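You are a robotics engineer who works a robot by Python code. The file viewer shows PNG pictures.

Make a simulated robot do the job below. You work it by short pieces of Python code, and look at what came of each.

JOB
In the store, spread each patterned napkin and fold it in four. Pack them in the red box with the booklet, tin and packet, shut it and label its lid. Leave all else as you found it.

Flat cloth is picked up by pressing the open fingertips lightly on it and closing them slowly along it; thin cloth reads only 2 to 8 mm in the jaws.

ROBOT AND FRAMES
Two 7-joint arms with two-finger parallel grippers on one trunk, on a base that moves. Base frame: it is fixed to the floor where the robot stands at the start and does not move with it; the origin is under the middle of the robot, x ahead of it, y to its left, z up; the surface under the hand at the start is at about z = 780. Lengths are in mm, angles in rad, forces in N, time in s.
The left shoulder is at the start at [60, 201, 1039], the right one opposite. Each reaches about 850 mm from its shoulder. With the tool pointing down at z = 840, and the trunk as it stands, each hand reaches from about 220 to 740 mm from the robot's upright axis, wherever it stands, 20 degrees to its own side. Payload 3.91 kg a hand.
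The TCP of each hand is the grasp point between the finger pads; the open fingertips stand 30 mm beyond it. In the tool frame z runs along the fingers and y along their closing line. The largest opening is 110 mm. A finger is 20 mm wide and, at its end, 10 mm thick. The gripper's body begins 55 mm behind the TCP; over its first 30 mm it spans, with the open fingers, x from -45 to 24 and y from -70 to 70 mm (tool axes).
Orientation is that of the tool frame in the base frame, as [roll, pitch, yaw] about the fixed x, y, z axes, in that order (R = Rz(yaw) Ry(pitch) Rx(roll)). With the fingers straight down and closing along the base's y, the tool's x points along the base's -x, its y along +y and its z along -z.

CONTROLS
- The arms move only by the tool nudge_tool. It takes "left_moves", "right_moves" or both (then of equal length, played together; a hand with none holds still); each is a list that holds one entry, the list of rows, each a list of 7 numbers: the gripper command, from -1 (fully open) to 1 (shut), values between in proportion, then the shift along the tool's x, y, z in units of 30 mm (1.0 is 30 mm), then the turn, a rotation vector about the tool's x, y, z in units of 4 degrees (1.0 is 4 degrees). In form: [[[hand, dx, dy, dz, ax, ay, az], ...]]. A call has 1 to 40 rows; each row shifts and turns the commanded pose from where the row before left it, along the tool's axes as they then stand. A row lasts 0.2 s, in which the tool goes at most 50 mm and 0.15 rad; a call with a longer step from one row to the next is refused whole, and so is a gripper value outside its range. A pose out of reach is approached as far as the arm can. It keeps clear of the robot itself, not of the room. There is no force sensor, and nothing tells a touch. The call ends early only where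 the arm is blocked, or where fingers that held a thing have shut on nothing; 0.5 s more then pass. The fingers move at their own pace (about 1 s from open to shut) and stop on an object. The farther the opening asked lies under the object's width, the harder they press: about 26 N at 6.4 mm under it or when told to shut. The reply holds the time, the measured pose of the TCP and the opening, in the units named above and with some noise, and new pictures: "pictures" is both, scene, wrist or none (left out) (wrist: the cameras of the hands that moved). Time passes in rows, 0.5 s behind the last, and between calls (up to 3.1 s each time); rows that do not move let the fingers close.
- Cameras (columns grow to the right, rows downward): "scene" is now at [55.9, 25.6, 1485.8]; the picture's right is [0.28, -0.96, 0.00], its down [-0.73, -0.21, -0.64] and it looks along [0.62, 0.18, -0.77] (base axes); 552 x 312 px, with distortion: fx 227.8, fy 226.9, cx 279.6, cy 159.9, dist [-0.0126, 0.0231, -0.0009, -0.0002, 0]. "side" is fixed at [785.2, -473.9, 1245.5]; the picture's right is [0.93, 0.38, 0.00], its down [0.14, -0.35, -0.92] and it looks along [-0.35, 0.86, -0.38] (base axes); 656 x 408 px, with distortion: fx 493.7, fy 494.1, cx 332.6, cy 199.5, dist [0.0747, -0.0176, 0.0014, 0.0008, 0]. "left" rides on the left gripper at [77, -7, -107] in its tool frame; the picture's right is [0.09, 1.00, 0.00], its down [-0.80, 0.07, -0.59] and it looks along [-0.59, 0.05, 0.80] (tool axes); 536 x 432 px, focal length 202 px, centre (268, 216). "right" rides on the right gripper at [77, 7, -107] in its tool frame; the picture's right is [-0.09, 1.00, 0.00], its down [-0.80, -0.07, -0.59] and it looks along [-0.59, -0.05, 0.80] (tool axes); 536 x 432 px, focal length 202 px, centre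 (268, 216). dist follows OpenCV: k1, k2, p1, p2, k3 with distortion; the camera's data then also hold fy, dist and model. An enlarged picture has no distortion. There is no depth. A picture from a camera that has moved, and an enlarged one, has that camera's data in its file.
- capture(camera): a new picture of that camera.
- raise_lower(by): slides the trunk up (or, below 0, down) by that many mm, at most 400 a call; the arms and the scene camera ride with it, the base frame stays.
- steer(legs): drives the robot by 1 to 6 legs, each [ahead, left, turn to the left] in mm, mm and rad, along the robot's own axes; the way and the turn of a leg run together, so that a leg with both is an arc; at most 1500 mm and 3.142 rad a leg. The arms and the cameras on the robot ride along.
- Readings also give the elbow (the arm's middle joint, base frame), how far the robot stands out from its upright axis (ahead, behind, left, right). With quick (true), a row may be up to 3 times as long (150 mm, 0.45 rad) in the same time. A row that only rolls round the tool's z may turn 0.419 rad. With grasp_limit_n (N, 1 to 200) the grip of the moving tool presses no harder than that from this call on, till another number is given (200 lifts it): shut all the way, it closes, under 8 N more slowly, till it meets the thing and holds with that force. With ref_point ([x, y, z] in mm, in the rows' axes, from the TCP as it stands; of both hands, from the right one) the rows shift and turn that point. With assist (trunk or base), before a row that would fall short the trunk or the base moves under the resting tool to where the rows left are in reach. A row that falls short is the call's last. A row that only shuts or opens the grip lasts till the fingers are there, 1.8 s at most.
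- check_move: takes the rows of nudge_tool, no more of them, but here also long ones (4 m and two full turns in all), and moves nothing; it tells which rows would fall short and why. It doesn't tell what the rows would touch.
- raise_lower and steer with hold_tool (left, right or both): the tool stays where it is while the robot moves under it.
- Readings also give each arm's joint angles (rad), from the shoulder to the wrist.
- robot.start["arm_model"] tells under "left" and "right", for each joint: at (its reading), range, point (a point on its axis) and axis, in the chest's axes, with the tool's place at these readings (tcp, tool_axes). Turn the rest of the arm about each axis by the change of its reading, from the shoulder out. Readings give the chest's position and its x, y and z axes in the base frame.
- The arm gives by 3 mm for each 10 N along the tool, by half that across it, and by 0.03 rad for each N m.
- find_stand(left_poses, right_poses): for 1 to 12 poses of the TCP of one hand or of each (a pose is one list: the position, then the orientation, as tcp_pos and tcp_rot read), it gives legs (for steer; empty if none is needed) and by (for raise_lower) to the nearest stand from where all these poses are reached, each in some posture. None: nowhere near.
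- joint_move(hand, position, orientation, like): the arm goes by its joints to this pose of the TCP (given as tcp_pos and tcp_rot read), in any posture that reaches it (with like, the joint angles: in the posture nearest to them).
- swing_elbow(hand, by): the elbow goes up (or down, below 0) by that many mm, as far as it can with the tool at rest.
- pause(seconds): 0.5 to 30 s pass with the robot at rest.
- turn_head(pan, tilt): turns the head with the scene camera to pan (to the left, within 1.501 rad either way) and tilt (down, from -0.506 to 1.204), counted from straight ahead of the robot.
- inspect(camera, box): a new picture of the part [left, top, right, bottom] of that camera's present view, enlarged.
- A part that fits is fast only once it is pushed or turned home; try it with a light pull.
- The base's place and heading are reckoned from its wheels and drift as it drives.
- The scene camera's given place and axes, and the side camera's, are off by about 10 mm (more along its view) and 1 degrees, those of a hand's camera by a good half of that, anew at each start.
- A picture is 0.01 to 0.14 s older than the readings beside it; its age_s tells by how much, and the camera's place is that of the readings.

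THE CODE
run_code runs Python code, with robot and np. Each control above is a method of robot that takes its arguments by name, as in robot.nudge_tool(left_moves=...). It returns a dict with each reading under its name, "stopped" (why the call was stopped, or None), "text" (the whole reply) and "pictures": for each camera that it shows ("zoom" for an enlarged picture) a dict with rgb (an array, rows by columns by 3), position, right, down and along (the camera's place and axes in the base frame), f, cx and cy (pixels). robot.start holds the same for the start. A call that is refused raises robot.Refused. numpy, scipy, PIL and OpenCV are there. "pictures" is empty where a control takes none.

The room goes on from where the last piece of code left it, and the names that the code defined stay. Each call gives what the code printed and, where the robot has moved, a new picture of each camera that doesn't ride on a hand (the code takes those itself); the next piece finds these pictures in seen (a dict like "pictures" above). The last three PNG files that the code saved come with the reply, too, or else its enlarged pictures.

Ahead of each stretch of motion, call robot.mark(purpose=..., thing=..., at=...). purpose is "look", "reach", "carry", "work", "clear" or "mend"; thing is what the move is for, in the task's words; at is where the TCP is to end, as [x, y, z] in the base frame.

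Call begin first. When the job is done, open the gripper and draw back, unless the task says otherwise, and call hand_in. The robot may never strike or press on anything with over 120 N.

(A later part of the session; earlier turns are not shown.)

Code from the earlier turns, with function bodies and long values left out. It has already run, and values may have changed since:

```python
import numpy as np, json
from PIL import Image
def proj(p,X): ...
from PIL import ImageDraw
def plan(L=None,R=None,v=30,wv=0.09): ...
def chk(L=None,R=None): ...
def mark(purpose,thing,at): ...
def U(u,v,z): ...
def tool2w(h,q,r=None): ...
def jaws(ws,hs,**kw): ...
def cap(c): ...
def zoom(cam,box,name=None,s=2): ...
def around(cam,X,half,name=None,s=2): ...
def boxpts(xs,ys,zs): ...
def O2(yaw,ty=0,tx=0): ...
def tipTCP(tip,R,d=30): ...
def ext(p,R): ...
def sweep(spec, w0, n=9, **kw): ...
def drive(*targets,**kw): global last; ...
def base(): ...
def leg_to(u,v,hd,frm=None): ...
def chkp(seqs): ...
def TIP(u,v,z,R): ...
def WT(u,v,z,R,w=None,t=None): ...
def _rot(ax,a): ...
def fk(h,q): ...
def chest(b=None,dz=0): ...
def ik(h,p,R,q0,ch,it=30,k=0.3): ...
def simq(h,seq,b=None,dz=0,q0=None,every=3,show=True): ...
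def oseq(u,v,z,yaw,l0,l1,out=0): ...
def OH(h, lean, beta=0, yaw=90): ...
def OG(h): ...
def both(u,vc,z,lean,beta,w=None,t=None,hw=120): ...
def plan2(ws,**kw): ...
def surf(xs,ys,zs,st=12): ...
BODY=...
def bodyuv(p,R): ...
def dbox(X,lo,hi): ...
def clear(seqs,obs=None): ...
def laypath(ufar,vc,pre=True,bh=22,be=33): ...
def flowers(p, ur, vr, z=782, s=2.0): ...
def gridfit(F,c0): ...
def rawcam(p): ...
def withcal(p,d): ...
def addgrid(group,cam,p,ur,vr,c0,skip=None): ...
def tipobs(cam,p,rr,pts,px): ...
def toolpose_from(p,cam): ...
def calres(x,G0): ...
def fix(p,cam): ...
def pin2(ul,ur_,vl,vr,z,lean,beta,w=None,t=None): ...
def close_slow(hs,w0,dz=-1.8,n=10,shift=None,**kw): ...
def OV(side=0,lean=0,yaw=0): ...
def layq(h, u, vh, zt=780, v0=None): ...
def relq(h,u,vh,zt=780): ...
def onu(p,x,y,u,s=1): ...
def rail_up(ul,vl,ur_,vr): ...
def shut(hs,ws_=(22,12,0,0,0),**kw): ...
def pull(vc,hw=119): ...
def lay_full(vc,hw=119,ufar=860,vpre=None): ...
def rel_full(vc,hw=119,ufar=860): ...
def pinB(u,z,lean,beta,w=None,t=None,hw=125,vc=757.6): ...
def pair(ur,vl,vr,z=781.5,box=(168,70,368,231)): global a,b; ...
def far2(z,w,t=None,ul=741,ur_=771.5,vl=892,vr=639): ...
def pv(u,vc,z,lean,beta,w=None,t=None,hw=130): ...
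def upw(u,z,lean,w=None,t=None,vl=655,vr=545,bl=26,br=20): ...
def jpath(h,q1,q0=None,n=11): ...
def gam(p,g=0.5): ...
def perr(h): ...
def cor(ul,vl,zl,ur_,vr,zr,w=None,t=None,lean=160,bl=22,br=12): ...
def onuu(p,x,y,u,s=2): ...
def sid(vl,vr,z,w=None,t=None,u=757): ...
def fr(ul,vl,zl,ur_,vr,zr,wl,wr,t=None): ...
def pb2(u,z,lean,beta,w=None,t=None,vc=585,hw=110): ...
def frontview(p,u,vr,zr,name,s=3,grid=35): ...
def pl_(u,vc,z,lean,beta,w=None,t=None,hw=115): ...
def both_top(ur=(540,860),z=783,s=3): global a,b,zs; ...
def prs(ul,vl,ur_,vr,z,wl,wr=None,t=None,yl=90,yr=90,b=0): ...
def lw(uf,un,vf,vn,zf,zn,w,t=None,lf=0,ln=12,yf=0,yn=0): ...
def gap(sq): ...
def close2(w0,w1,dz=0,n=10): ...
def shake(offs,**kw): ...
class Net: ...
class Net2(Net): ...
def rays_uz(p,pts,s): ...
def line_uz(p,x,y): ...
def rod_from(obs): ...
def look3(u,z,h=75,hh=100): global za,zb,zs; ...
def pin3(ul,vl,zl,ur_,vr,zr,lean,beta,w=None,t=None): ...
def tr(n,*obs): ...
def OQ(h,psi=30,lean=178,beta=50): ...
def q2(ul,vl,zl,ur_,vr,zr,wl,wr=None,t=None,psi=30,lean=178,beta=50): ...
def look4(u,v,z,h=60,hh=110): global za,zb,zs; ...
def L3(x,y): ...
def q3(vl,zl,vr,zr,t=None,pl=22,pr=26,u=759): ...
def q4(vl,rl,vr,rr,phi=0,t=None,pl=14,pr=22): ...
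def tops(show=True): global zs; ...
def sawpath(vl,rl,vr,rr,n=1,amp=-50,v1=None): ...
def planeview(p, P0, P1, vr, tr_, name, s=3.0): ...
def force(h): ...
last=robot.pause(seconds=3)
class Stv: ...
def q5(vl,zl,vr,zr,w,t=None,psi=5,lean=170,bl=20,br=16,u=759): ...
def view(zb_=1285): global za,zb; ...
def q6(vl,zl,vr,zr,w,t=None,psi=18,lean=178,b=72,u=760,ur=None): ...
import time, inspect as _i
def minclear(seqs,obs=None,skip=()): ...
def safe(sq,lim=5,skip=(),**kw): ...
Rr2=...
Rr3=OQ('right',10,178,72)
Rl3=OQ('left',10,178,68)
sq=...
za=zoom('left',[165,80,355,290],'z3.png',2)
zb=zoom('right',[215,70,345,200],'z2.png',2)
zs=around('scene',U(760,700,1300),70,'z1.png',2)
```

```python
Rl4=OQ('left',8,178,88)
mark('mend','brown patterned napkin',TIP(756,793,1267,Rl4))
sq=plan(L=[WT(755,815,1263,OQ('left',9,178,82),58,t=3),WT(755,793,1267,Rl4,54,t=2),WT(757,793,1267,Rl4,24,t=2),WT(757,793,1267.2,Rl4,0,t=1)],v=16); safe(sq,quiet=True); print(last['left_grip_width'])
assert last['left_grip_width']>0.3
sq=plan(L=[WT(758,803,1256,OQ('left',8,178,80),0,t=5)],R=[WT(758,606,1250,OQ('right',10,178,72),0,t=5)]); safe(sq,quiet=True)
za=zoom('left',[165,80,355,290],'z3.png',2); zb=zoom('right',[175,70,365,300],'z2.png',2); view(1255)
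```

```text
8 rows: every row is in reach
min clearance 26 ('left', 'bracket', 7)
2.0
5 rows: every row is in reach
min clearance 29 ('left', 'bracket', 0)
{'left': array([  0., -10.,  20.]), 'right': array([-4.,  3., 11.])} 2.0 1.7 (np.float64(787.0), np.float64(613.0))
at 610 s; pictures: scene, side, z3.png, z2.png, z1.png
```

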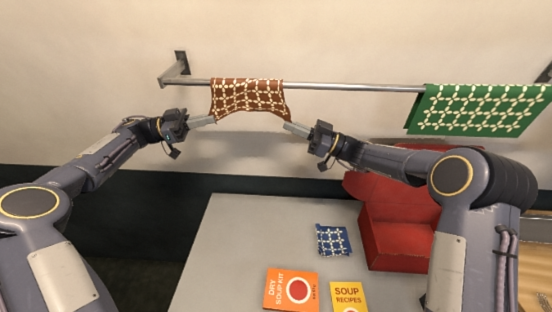

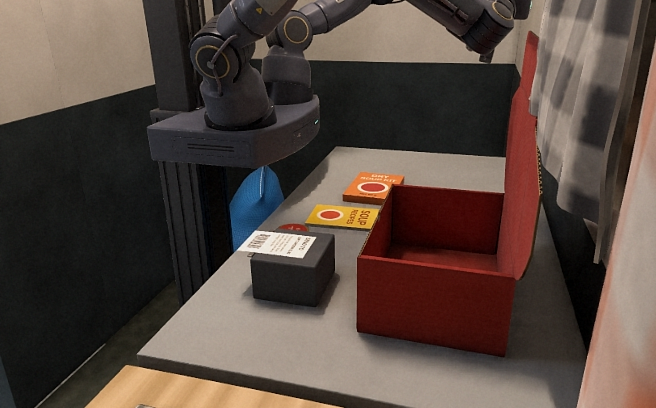

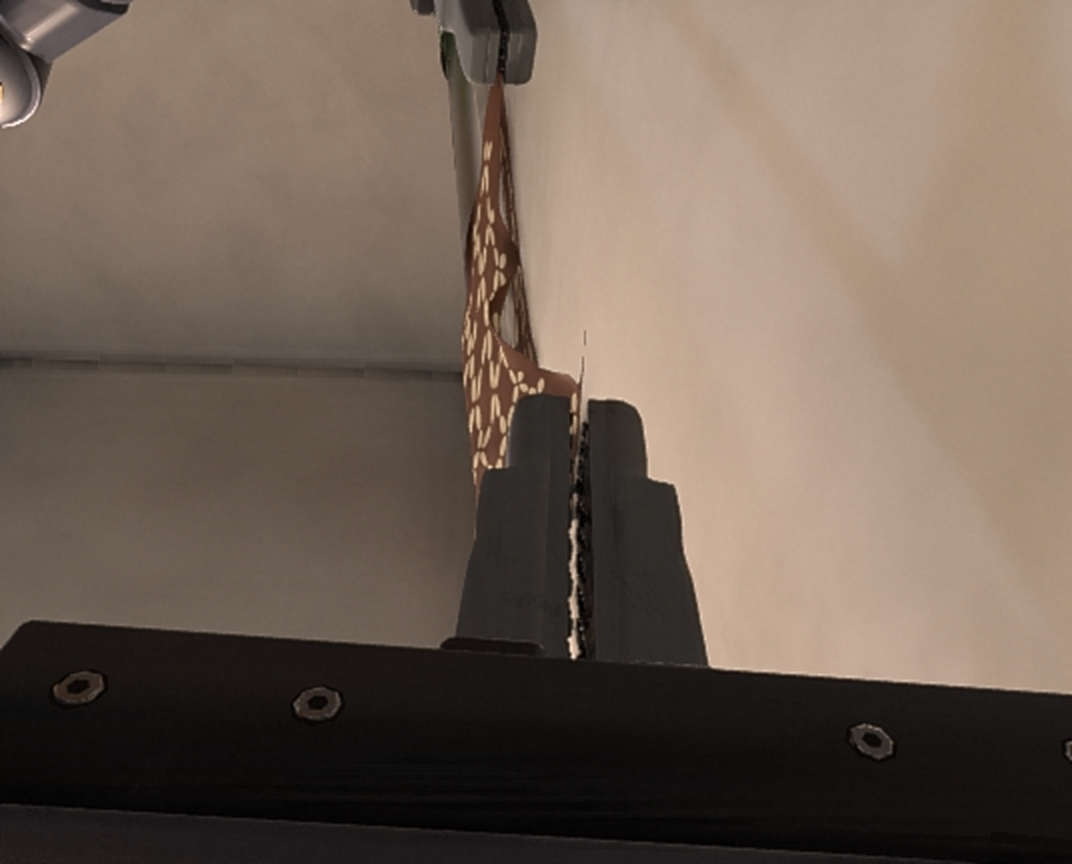

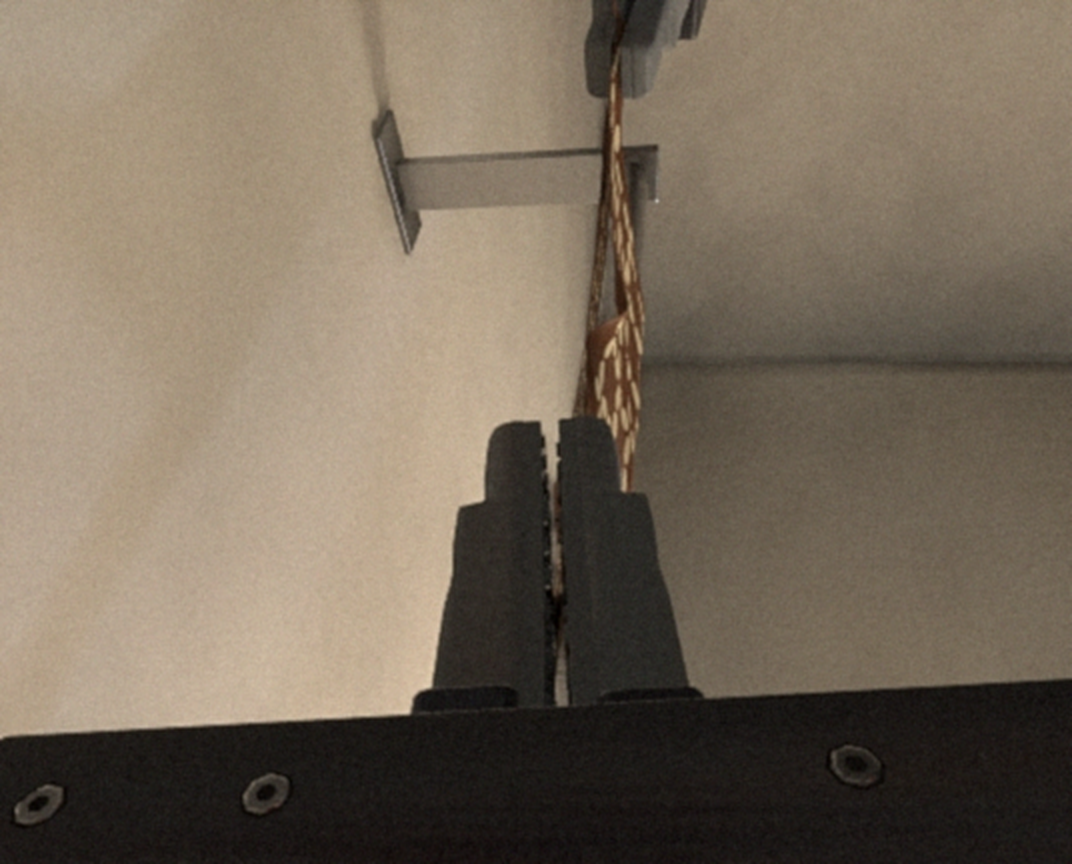

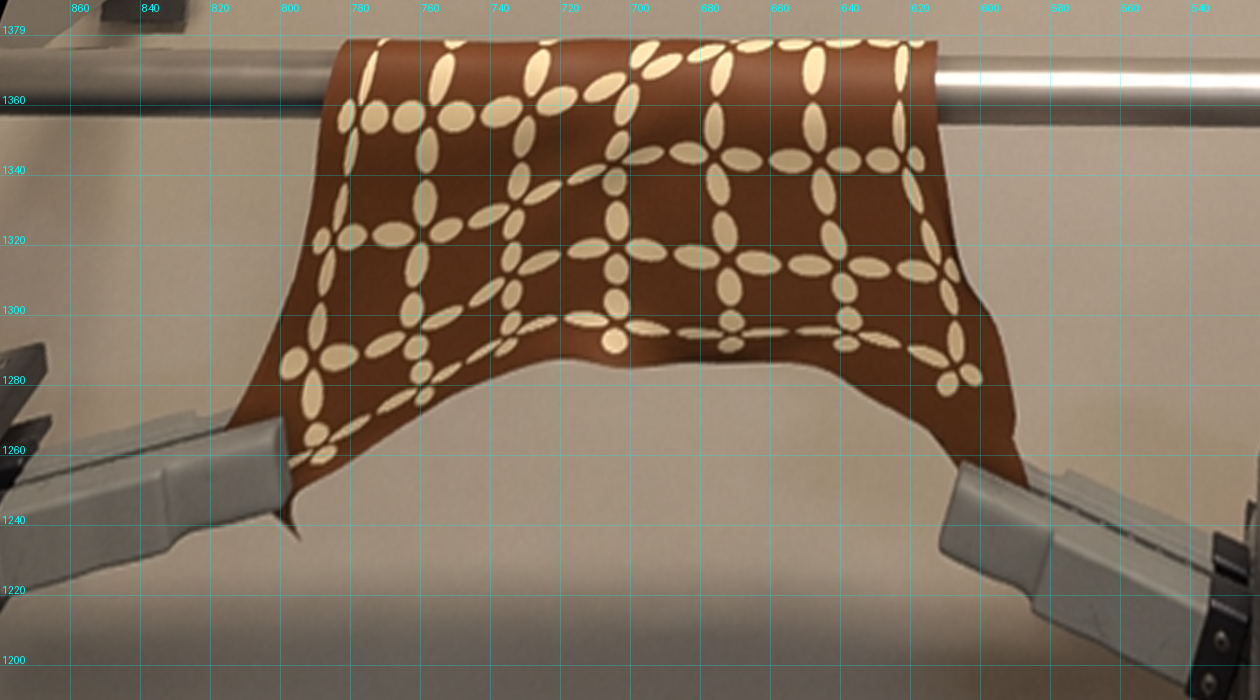

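```python
sq=plan(L=[WT(758,806,1263,OQ('left',8,178,78),0,t=2),WT(758,818,1267,OQ('left',8,178,74),0,t=4)],R=[WT(758,603,1253,OQ('right',10,178,72),0,t=2),WT(758,588,1255,OQ('right',10,178,72),0,t=4)]); safe(sq,quiet=True)
za=zoom('left',[165,80,355,290],'z3.png',2); zb=zoom('right',[175,70,365,300],'z2.png',2); view(1255)
```

```text
6 rows: every row is in reach
min clearance 21 ('right', 'lid', 5)
{'left': array([ -1., -17.,   6.]), 'right': array([-4.,  7., 13.])} 2.0 1.7 (np.float64(789.0), np.float64(613.0))
at 612 s; pictures: scene, side, z3.png, z2.png, z1.png
```

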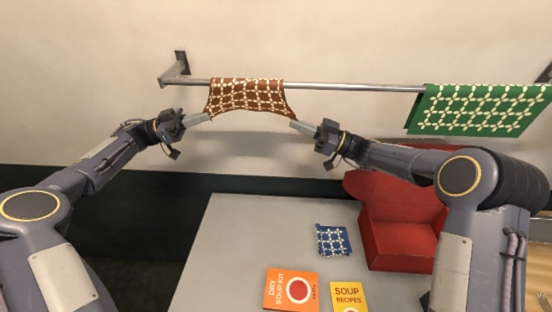

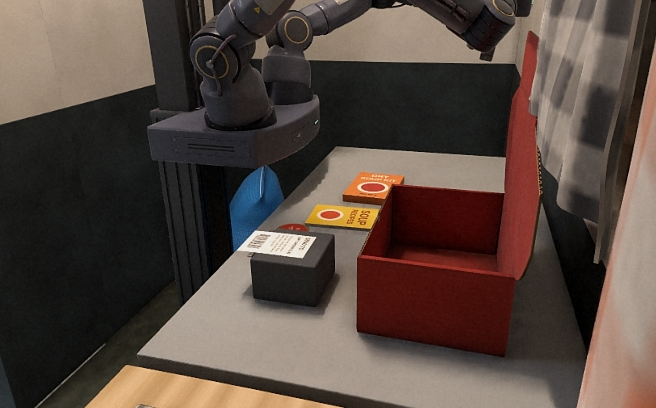

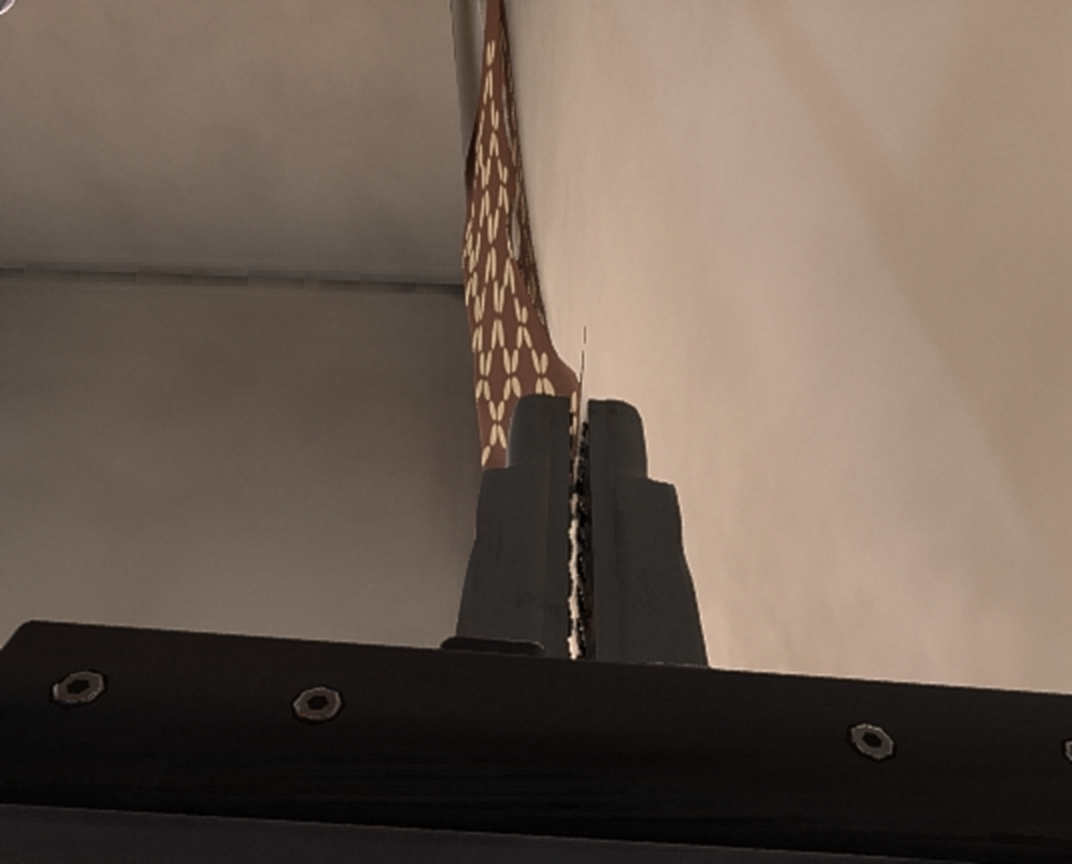

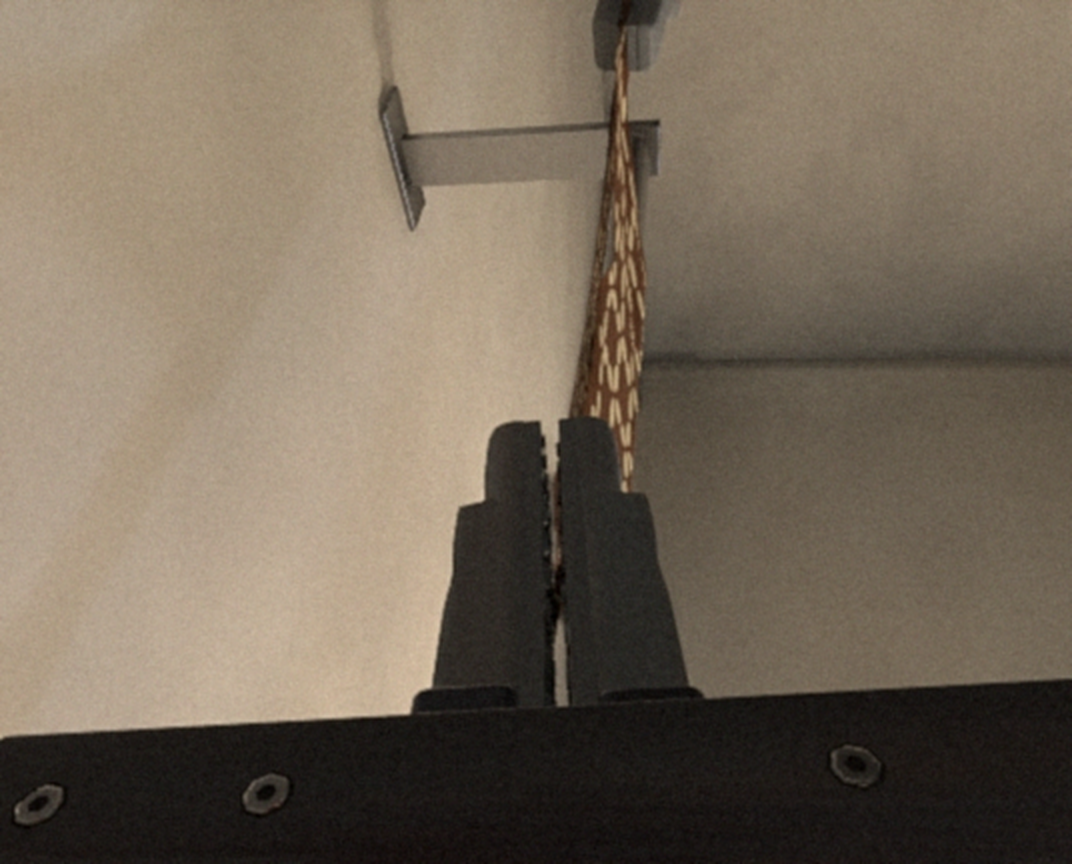

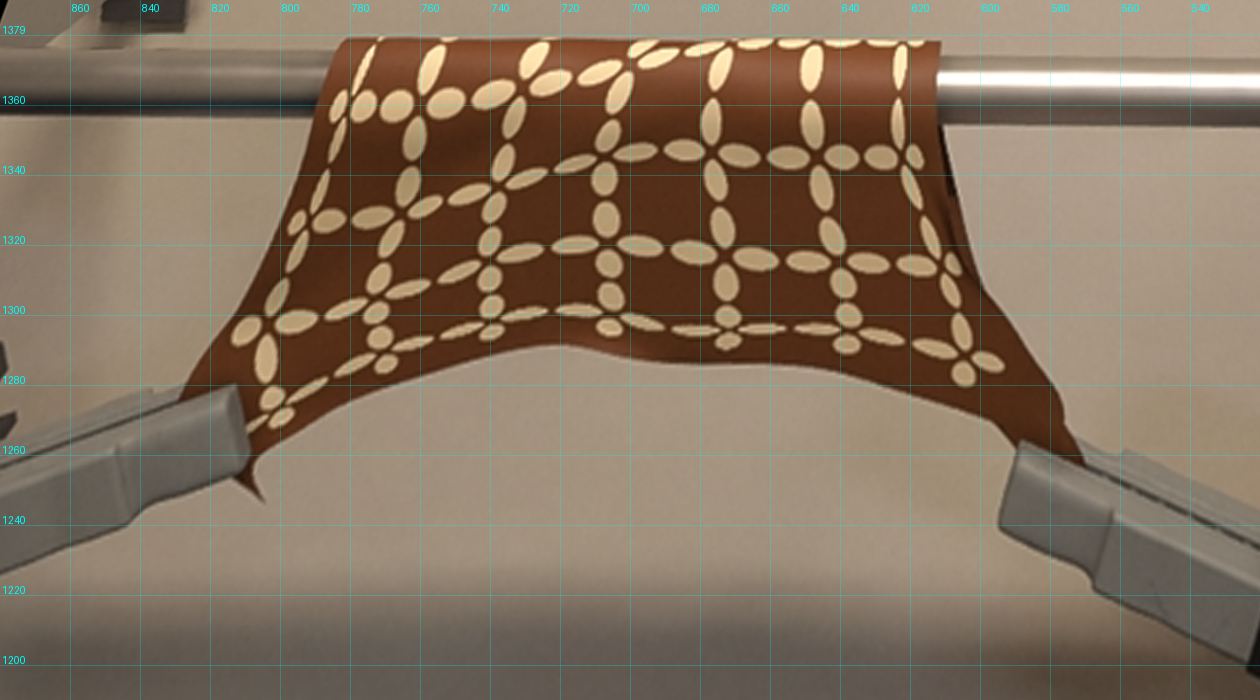

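```python
print(BODY.shape, BODY.min(0), BODY.max(0))
def ikq(h,w):
    return simq
```

```text
(538, 3) [ -47.5  -70.  -250. ] [100.  70. -55.]
at 612 s; pictures: none, as the robot has not moved
```

```python
def q7(vl,zl,vr,zr,w,t=None,psi=10,bl=55,br=55,u=759,lean=178):
    return {'left':WT(u,vl,zl,OQ('left',psi,lean,bl),w,t),'right':WT(u,vr,zr,OQ('right',psi,lean,br),w,t)}
mark('mend','brown patterned napkin',TIP(759,822,1312,OQ('left',10,178,55)))
sq=plan2([q7(811,1268,595,1259,0,t=2,bl=74,br=72),q7(812,1268,594,1259,44,t=2,bl=73,br=72),q7(838,1270,572,1266,50,bl=66,br=70),q7(832,1300,578,1304,50,bl=55,br=60)],v=14)
clear(sq); safe(sq,quiet=True)
za=zoom('left',[165,80,355,290],'z3.png',2); zb=zoom('right',[175,70,365,300],'z2.png',2); view(1255)
```

```text
left clearance {}
  right clearance {'lid': (16, 5), 'wingL': (34, 8), 'green': (32, 5)}
9 rows: every row is in reach
min clearance 16 ('right', 'lid', 5)
{'left': array([ 8.,  1., -1.]), 'right': array([ 5., -2.,  3.])} 49.3 49.3 (np.float64(867.0), np.float64(694.0))
at 615 s; pictures: scene, side, z3.png, z2.png, z1.png
```

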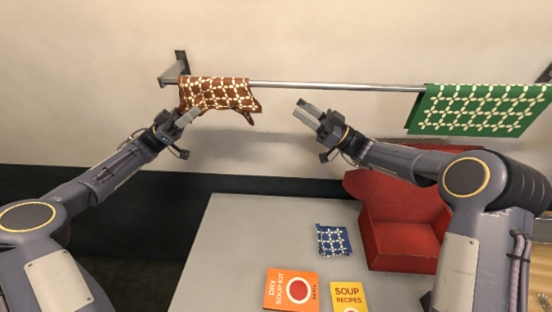

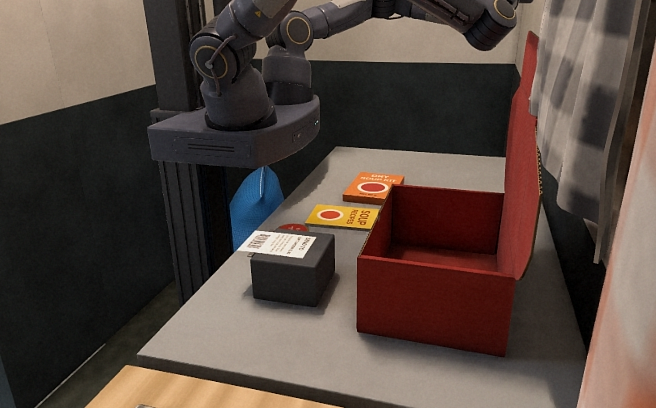

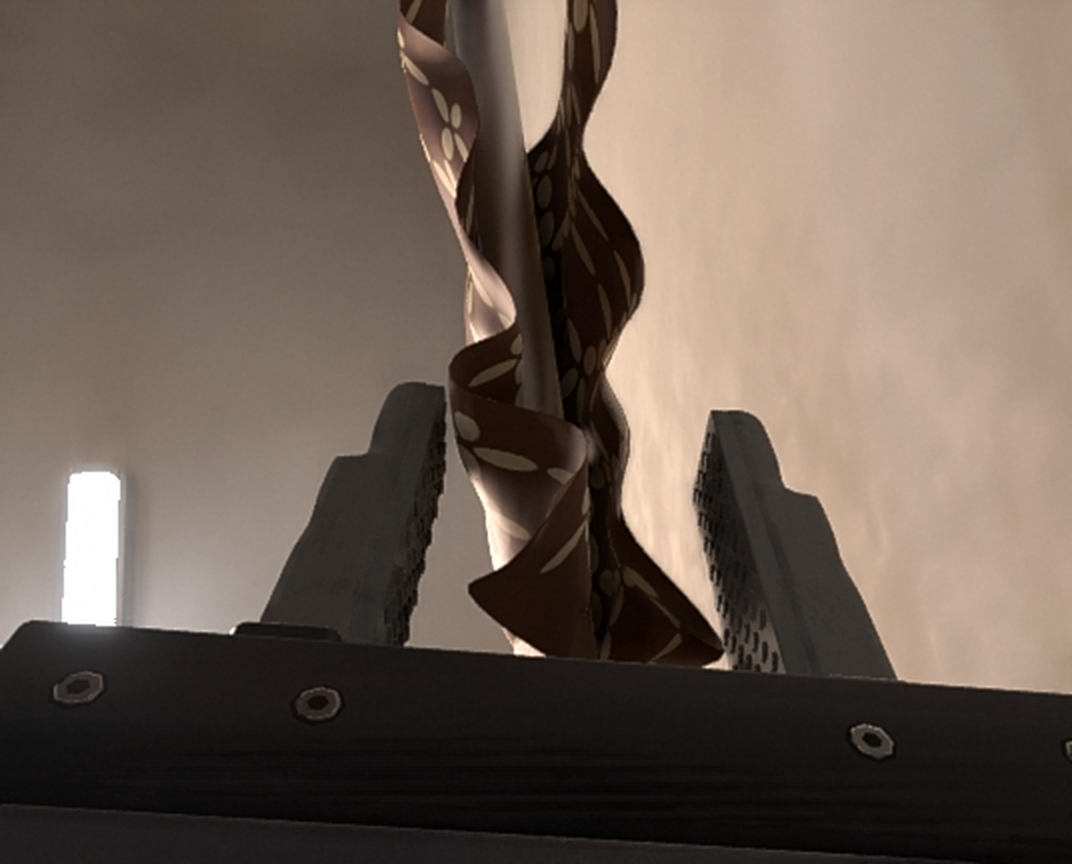

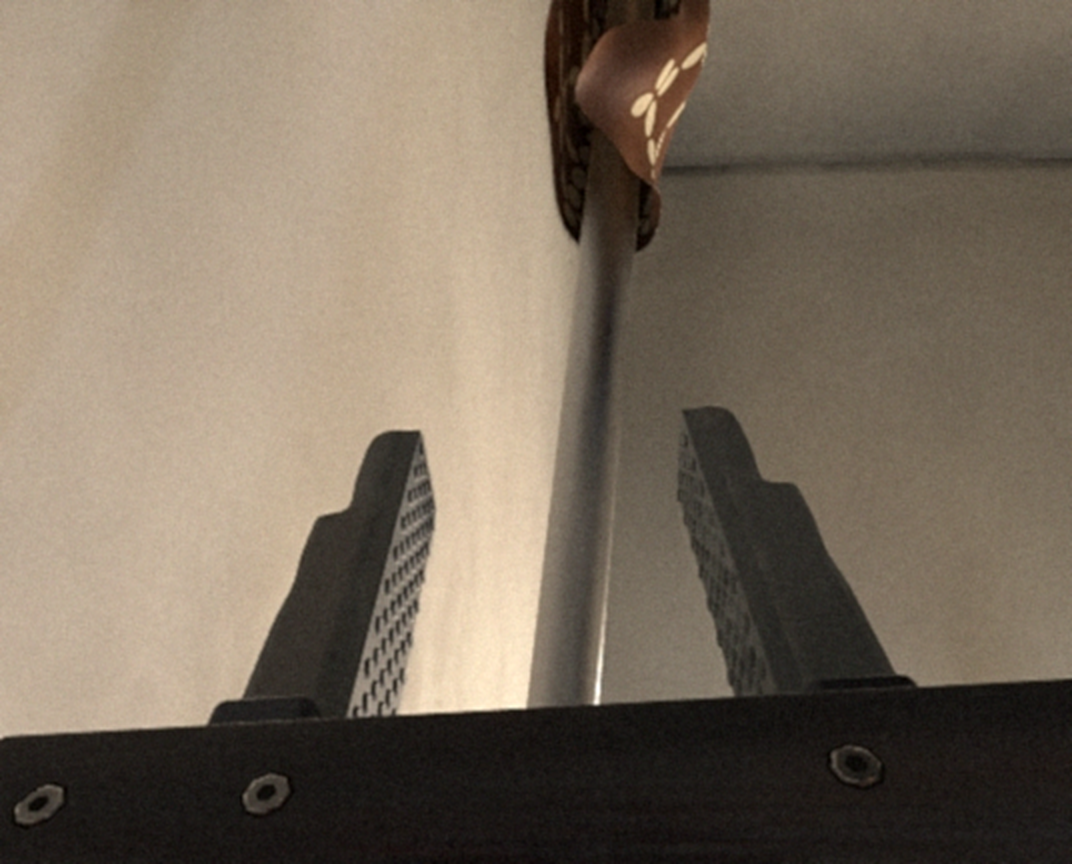

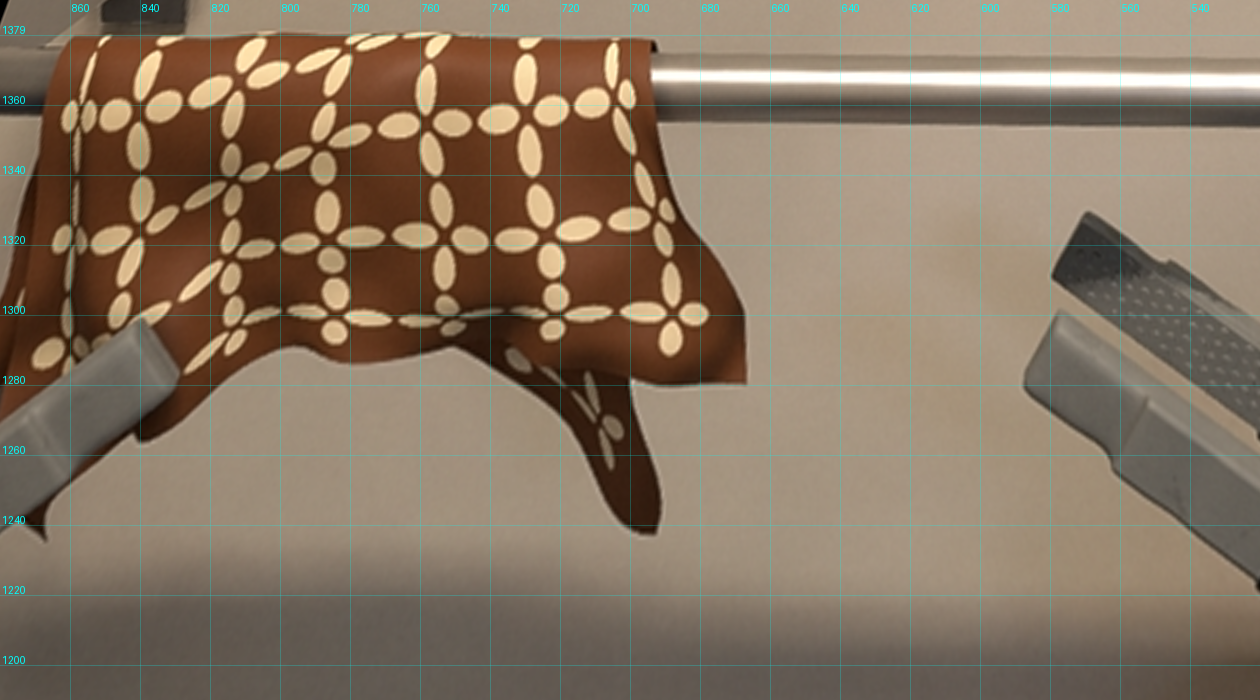

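```python
from scipy.optimize import linprog
import scipy.sparse as sp
N9=9; idx=lambda i,j:i*9+j   # i column (left->right), j row (front hem -> back hem)
def mkedges(diag='both'):
    E=[]
    for i in range(9):
        for j in range(9):
            if i<8:E.append((idx(i,j),idx(i+1,j),35.))
            if j<8:E.append((idx(i,j),idx(i,j+1),35.))
            if i<8 and j<8:
                if diag=='both' or (diag=='alt' and (i+j)%2==0) or diag=='one':E.append((idx(i,j),idx(i+1,j+1),49.5))
                if diag=='both' or (diag=='alt' and (i+j)%2==1):E.append((idx(i+1,j),idx(i,j+1),49.5))
    E=np.array(E); return E[:,0].astype(int),E[:,1].astype(int),E[:,2]
class Cl:
    def __init__(s,X,diag='both',Fc=0.08):
        s.X=X.reshape(81,2).astype(float).copy(); s.a,s.b,s.Ln=mkedges(diag); s.Fc=Fc
        s.r=np.minimum(np.linalg.norm(s.X[s.b]-s.X[s.a],axis=1),s.Ln)
    def copy(s):
        import copy; return copy.deepcopy(s)
    def area(s):
        G_=s.X.reshape(9,9,2); P=np.vstack([G_[:-1,0],G_[8,:-1],G_[:0:-1,8],G_[0,:0:-1]]); x,y=P.T
        return abs(x@np.roll(y,-1)-y@np.roll(x,-1))/2/280**2
    def step(s,cl):
        # cl: list of (vertex, dx, dy, fx, fy)
        d=s.X[s.b]-s.X[s.a]; L=np.linalg.norm(d,axis=1); n=d/L[:,None]; m=len(L); k=len(cl)
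        B=sp.lil_matrix((m,162))
        for c in (0,1):
            B[np.arange(m),2*s.b+c]=n[:,c]; B[np.arange(m),2*s.a+c]=-n[:,c]
        B=B.tocsr(); I=sp.eye(m); C=sp.lil_matrix((2*k,162)); rhs=np.zeros(2*k); f=np.zeros(2*k)
        for t,(v,dx,dy,fx,fy) in enumerate(cl):
            C[2*t,2*v]=1;C[2*t+1,2*v+1]=1;rhs[2*t:2*t+2]=dx,dy;f[2*t:2*t+2]=fx,fy
        Z=lambda a,b:sp.csr_matrix((a,b)); J=sp.eye(2*k)
        A=sp.vstack([sp.hstack([B,-B,-I,I,-I,I,Z(m,4*k)]),sp.hstack([C,-C,Z(2*k,4*m),-J,J])])
        c=np.r_[np.full(324,1e-3),np.ones(m),np.full(m,s.Fc),np.full(m,40.),np.full(m,3.),f,f]
        ub=np.r_[np.full(324,3.),np.maximum(s.Ln-s.r,0),np.maximum(s.r-0.14*s.Ln,0),np.full(2*m+4*k,np.inf)]
        R=linprog(c,A_eq=A,b_eq=np.r_[s.r-L,rhs],bounds=np.c_[np.zeros(len(c)),ub],method='highs')
        x=R.x; s.X+=(x[:162]-x[162:324]).reshape(81,2); s.r+=x[324:324+m]-x[324+m:324+2*m]
        return R.eqlin.marginals[m:].reshape(-1,2)
def drawc(cs,name):
    I=Image.new('RGB',(340*len(cs),360),'white'); d=ImageDraw.Draw(I)
    for k,c in enumerate(cs):
        P=(c.X-c.X.mean(0))*[1,-1]+[170+340*k,185]
        for a_,b_,l in zip(c.a,c.b,c.Ln):
            if l<40:d.line([tuple(P[a_]),tuple(P[b_])],fill='black')
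        d.text((340*k+5,5),'%.2f'%c.area(),fill='red')
    I.save(name)
# present state: x = -v, y along the loop (front negative)
xs=np.array([-88,-80,-58,-32,-4,25,54,80,88.]); X0=np.zeros((9,9,2))
hc={0:[15,28,35,35,35,35,32,25],1:[12,25,35,35,35,35,30,14],2:[10,15,30,35,35,32,22,10],3:[8,18,23,28,32,28,20,8],4:[9,22,26,30,31,28,20,8],5:[8,22,30,33,33,30,24,9],6:[10,23,33,34,34,33,28,12],7:[18,28,34,35,35,35,32,25],8:[20,28,34,35,35,35,34,30]}
for i in range(9):
    y=np.r_[0,np.cumsum(hc[i])]; y-=y[4]
    for j in range(9): X0[i,j]=xs[i]*(1+0.22*(abs(j-4)/4)**2),y[j]+0.18*xs[i]
c0=Cl(X0); print(c0.area()); drawc([c0],'sim.png')
```

```text
0.45191741071428565
at 615 s; pictures: sim.png
```

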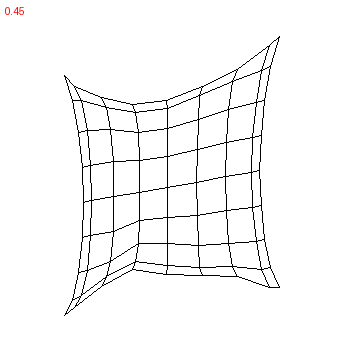

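```python
def inpad(X,p):
    (x,y,a)=p[:3]; ln=p[3] if len(p)>3 else 80; e=np.array([np.cos(a),np.sin(a)]); d=X-[x,y]; al=d@e; ac=d@[-e[1],e[0]]
    return np.where((al<=0)&(al>=-ln)&(abs(ac)<=10))[0]      # (x,y) tip, a = direction the finger points
def op(c,pads0,pads1,cap,rail=0,n=None,fmax=None,log=False):
    pads0=np.array(pads0,float); pads1=np.array(pads1,float)
    n=n or int(max(np.linalg.norm((pads1-pads0)[:,:2],axis=1).max(),abs(pads1-pads0)[:,2].max()*80)/1.5)+1
    for k in range(n):
        A=pads0+(pads1-pads0)*k/n; B=pads0+(pads1-pads0)*(k+1)/n; cl=[]; grp=[]
        for g,(p,q,cp) in enumerate(zip(A,B,cap)):
            vs=inpad(c.X,p); da=q[2]-p[2]; Rm=np.array([[np.cos(da),-np.sin(da)],[np.sin(da),np.cos(da)]])
            for v in vs:
                d=q[:2]+Rm@(c.X[v]-p[:2])-c.X[v]; cl.append((v,d[0],d[1],cp/len(vs),cp/len(vs))); grp.append(g)
        if rail:
            for i in range(9):
                j=np.argmin(abs(c.X.reshape(9,9,2)[i,:,1])); cl.append((idx(i,j),0,0,rail,0.01)); grp.append(-1)
        if not cl: break
        F=c.step(cl); grp=np.array(grp); Fg=[np.linalg.norm(F[grp==g].sum(0)) for g in range(len(A))]
        if log and k%6==0: print(k,'area %.2f'%c.area(),np.round(Fg,1),[int((grp==g).sum()) for g in range(len(A))])
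        if fmax and max(Fg)>fmax: break
    return c
def fitpad(c,vs,inward,depth=6,over=4):
    # pad along the hem vertices vs (first = at the tip), reaching 'depth' past the innermost of them
    P=c.X[vs]; e=P[0]-P[-1]; e/=np.linalg.norm(e); nn=np.array([-e[1],e[0]]); nn*=np.sign(nn@inward)
    off=((P-P[0])@nn).max(); t=P[0]+e*over+nn*(off+depth-10); return [t[0],t[1],np.arctan2(e[1],e[0])]
def side(c,rows,depth,cap=(18,18),W=272,log=False):
    L=fitpad(c,[idx(0,j) for j in rows],[1,0],depth); R=fitpad(c,[idx(8,j) for j in rows],[-1,0],depth)
    a=np.pi/2*np.sign(rows[0]-rows[-1]); ym=(L[1]+R[1])/2; xm=(L[0]+R[0])/2
    L1=[xm-W/2-6,ym,a]; R1=[xm+W/2+6,ym,a]
    mid=lambda p,q,f:list(np.array(p)+(np.array(q)-np.array(p))*f)
    Lm,Rm=mid(L,L1,0.45),mid(R,R1,0.45); Lm[1]=Rm[1]=ym; Lm[2]=Rm[2]=a
    op(c,[L,R],[Lm,Rm],[31,31],log=log); op(c,[Lm,Rm],[L1,Rm],[cap[0],31],log=log); op(c,[L1,Rm],[L1,R1],[31,cap[1]],log=log)
    return c
def centre(c):
    G_=c.X.reshape(9,9,2); e=G_[7,2:7].mean(0)-G_[1,2:7].mean(0); a=-np.arctan2(e[1],e[0])
    c.X=(c.X-G_[:,4].mean(0))@np.array([[np.cos(a),np.sin(a)],[-np.sin(a),np.cos(a)]]); return c
def lower(c,depth,cap=15,H=132,cols=((3,2,1),(5,6,7)),rail=2,log=False):
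    centre(c); P0=[];P1=[]
    for j,sg in ((0,-1),(8,1)):
        for cs in cols:
            p=fitpad(c,[idx(i,j) for i in cs],[0,-sg],depth); P0.append(p)
            a=0 if cs[0]>cs[-1] else np.pi*np.sign(p[2]); P1.append([p[0],sg*(H+6),a])
    return op(c,P0,P1,[cap]*4,rail=rail,log=log)
t0=time.time()
cA=side(c0.copy(),[5,6,7],12,log=True); cB=side(centre(cA.copy()),[3,2,1],12); cC=lower(cB.copy(),12,log=True); cD=lower(c0.copy(),12)
print(time.time()-t0); drawc([cA,cB,cC,cD],'sim.png')
```

```text
0 area 0.45 [5.  3.6] [6, 6]
6 area 0.43 [6.3 6.3] [6, 6]
12 area 0.42 [8.8 8.8] [7, 6]
18 area 0.40 [18.8 18.7] [7, 6]
0 area 0.41 [16.5 16.5] [7, 6]
6 area 0.40 [6.7 6.7] [3, 6]
12 area 0.39 [8.7 8.6] [3, 6]
18 area 0.40 [18. 18.] [3, 6]
0 area 0.40 [14.5 14.6] [3, 6]
6 area 0.39 [7.3 7.4] [3, 3]
12 area 0.38 [8.8 8.8] [3, 3]
18 area 0.38 [18. 18.] [3, 3]
0 area 0.32 [3.3 2.7 3.3 2.6] [6, 6, 6, 6]
6 area 0.36 [12.7 13.3  6.   6.8] [6, 6, 6, 7]
12 area 0.40 [12.8 12.8  8.1  8. ] [6, 6, 6, 7]
18 area 0.44 [14.2 14.   8.2  8.2] [6, 6, 6, 7]
24 area 0.47 [14.9 14.4  8.5  8.6] [6, 6, 6, 7]
30 area 0.50 [16.  15.   9.2  9. ] [6, 6, 6, 7]
36 area 0.53 [16.9 16.1 10.3  9.6] [6, 6, 6, 7]
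42 area 0.55 [17.1 16.3 11.1 10.6] [6, 6, 6, 7]
48 area 0.57 [14.5 16.8  9.8 10.4] [5, 6, 6, 7]
54 area 0.59 [15.3 13.5 10.4 14.2] [5, 5, 5, 7]
60 area 0.61 [15.6 12.  12.1  8.3] [3, 3, 5, 7]
66 area 0.64 [20.2 18.3 12.1 15.4] [3, 3, 5, 7]
72 area 0.67 [17.8 13.9 11.6 13.2] [3, 3, 4, 4]
7.451252222061157
at 615 s; pictures: sim.png
```

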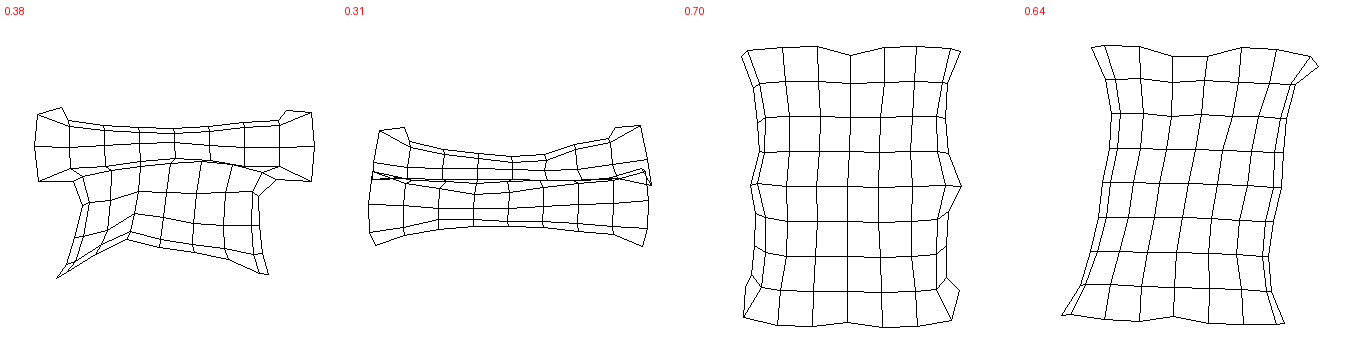

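```python
def rot90(c):
    G_=c.X.reshape(9,9,2).transpose(1,0,2)[:,:,::-1]; return Cl(G_.copy(),Fc=c.Fc)
cE=lower(rot90(cD),12,log=True)
def side2(c,depth,W=272,cap=15):
    centre(c); P0=[];P1=[]
    for rows in ([3,2,1],[5,6,7]):
        a=np.pi/2*np.sign(rows[0]-rows[-1])
        for i,sg in ((0,-1),(8,1)):
            p=fitpad(c,[idx(i,j) for j in rows],[-sg,0],depth); P0.append(p); P1.append([sg*(W/2+6),p[1],a])
    return op(c,P0,P1,[cap]*4,rail=0)
cF=side2(cD.copy(),12); cG=lower(cF.copy(),12); cH=lower(side2(c0.copy(),12),12)
drawc([cE,cF,cG,cH],'sim.png')
```

```text
0 area 0.65 [6.2 5.9 6.  6.1] [6, 6, 6, 6]
6 area 0.67 [16.7 15.  14.2 14.8] [6, 6, 6, 6]
12 area 0.69 [18.2 12.6 14.9 16.6] [6, 6, 6, 6]
18 area 0.72 [16.2 15.7 11.4 15.4] [4, 6, 6, 6]
24 area 0.74 [15.1 10.7  9.6 18.1] [3, 3, 6, 6]
30 area 0.77 [17.7 10.9 14.6  9.1] [3, 3, 6, 3]
36 area 0.80 [18.7 13.3 11.7 16. ] [3, 3, 3, 3]
at 615 s; pictures: sim.png
```

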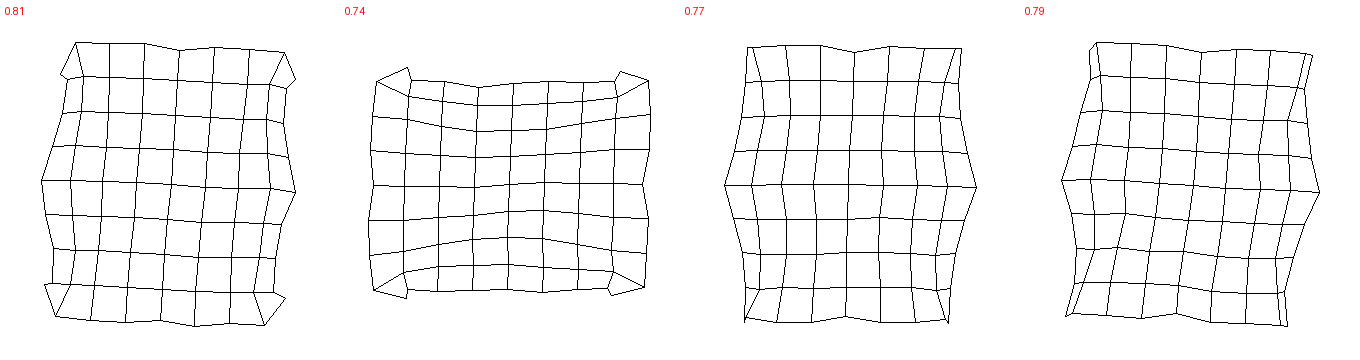

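```python
Rr=OQ('right',8,178,62)
mark('mend','brown patterned napkin',TIP(750,648,1296,Rr))
sq=plan(R=[WT(750,648,1296,Rr,34)],v=22); safe(sq,quiet=True)
za=zoom('left',[165,30,355,260],'z3.png',2); zb=zoom('right',[195,100,345,280],'z2.png',2); zs=around('scene',U(760,760,1300),70,'z1.png',2)
```

```text
4 rows: every row is in reach
min clearance 34 ('right', 'wingL', 0)
at 616 s; pictures: scene, side, z3.png, z2.png, z1.png
```

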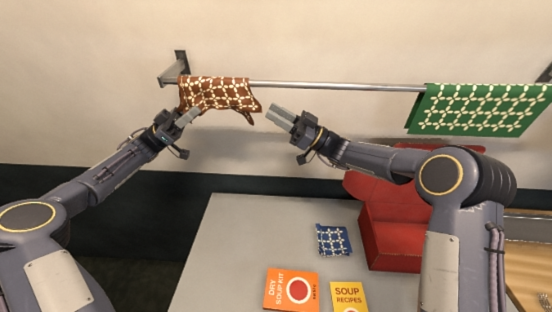

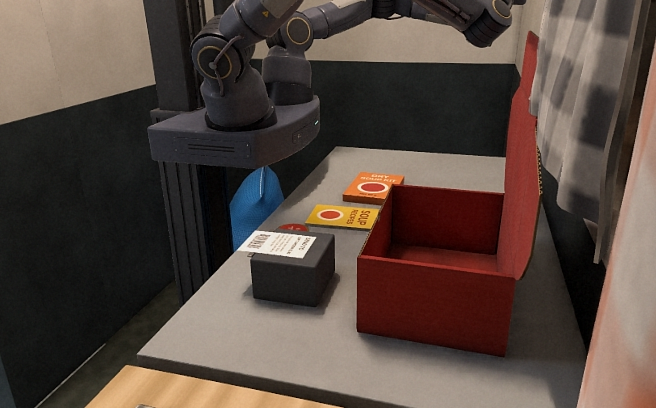

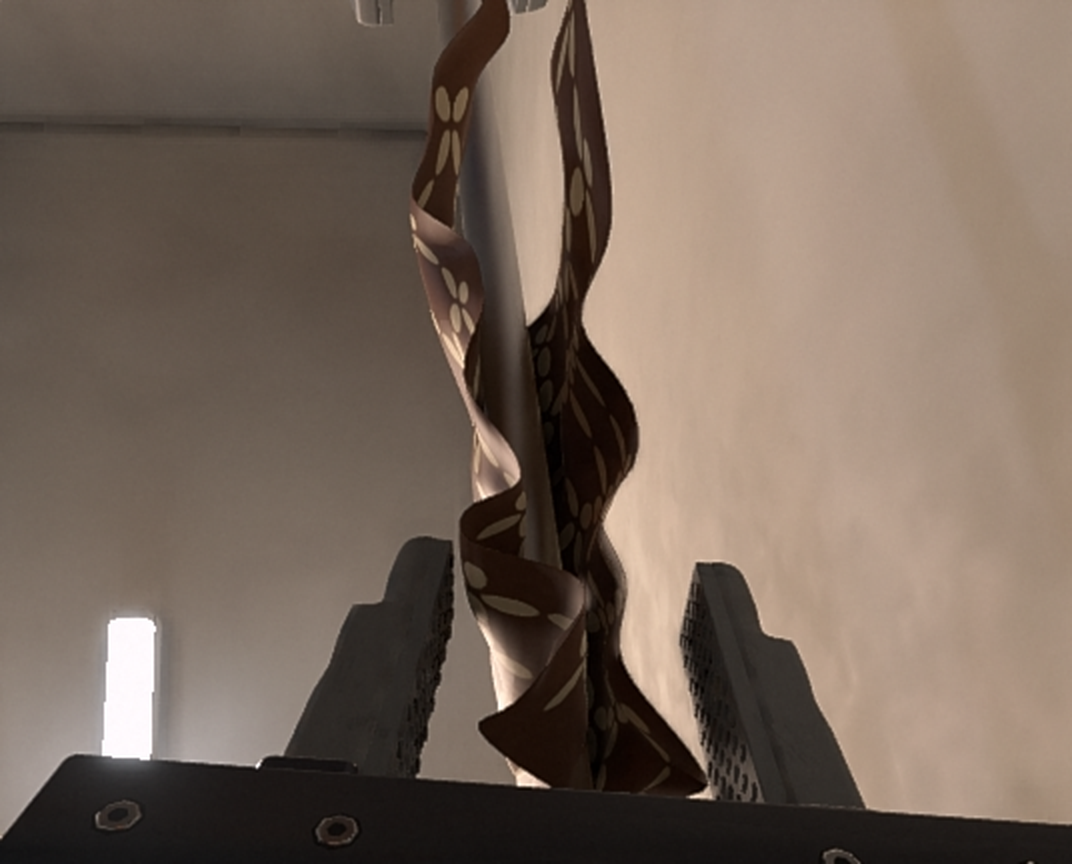

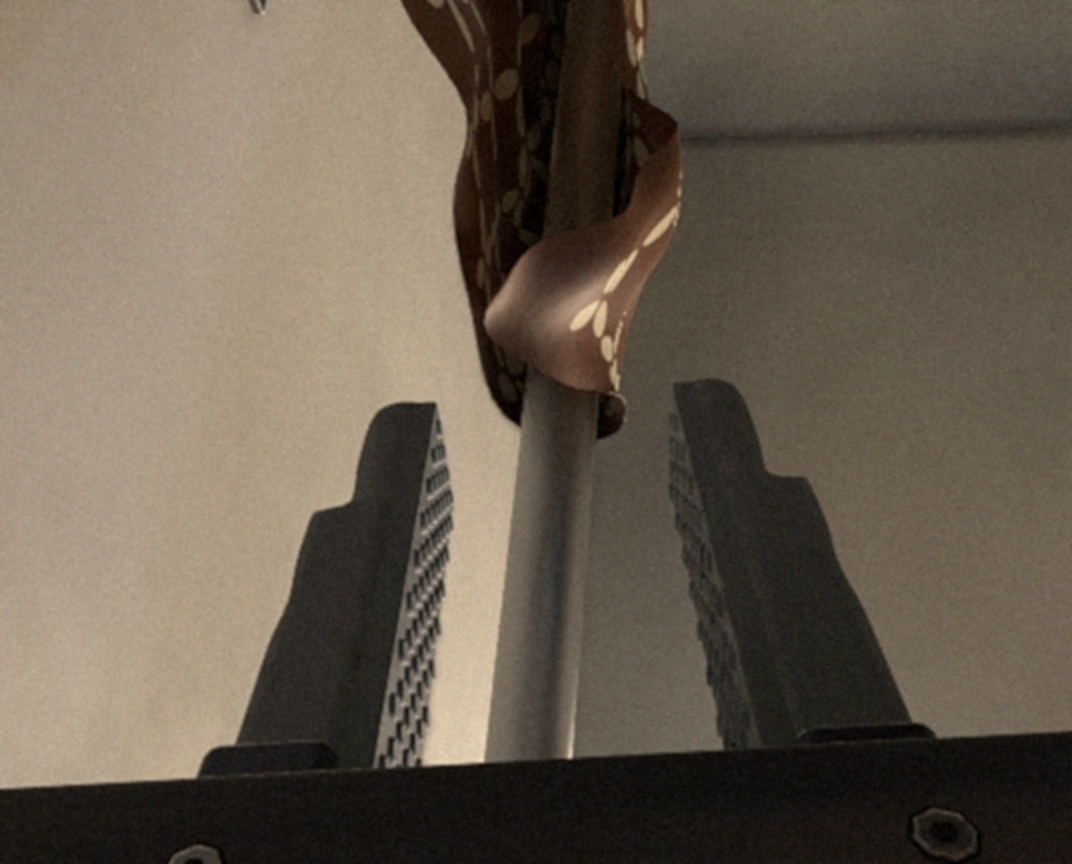

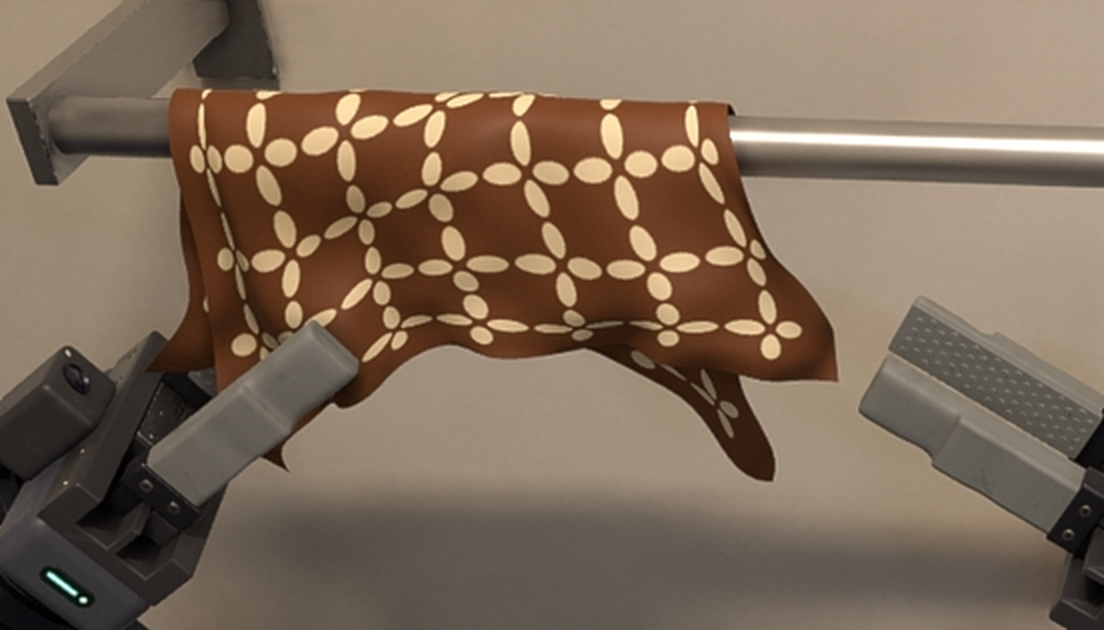

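```python
mark('mend','brown patterned napkin',TIP(750,610,1272,Rr))
sq=plan(R=[WT(751,684,1300,Rr,34,t=3),WT(751,684,1300.2,Rr,0,t=1)],v=16); safe(sq,quiet=True); print(last['right_grip_width'])
assert last['right_grip_width']>0.3
sq=plan(R=[WT(750,660,1296,Rr,0),WT(749,612,1276,OQ('right',8,178,66),0)],v=10); safe(sq,quiet=True)
za=zoom('left',[165,60,355,280],'z3.png',2); zb=zoom('right',[175,70,365,300],'z2.png',2); view(1265)
```

```text
4 rows: every row is in reach
min clearance 41 ('right', 'wingL', 0)
1.7
8 rows: every row is in reach
min clearance 34 ('right', 'wingL', 4)
{'left': array([ 6.,  1., -2.]), 'right': array([-0., -0.,  1.])} 49.3 1.7 (np.float64(816.0), np.float64(636.0))
at 621 s; pictures: scene, side, z3.png, z2.png, z1.png
```

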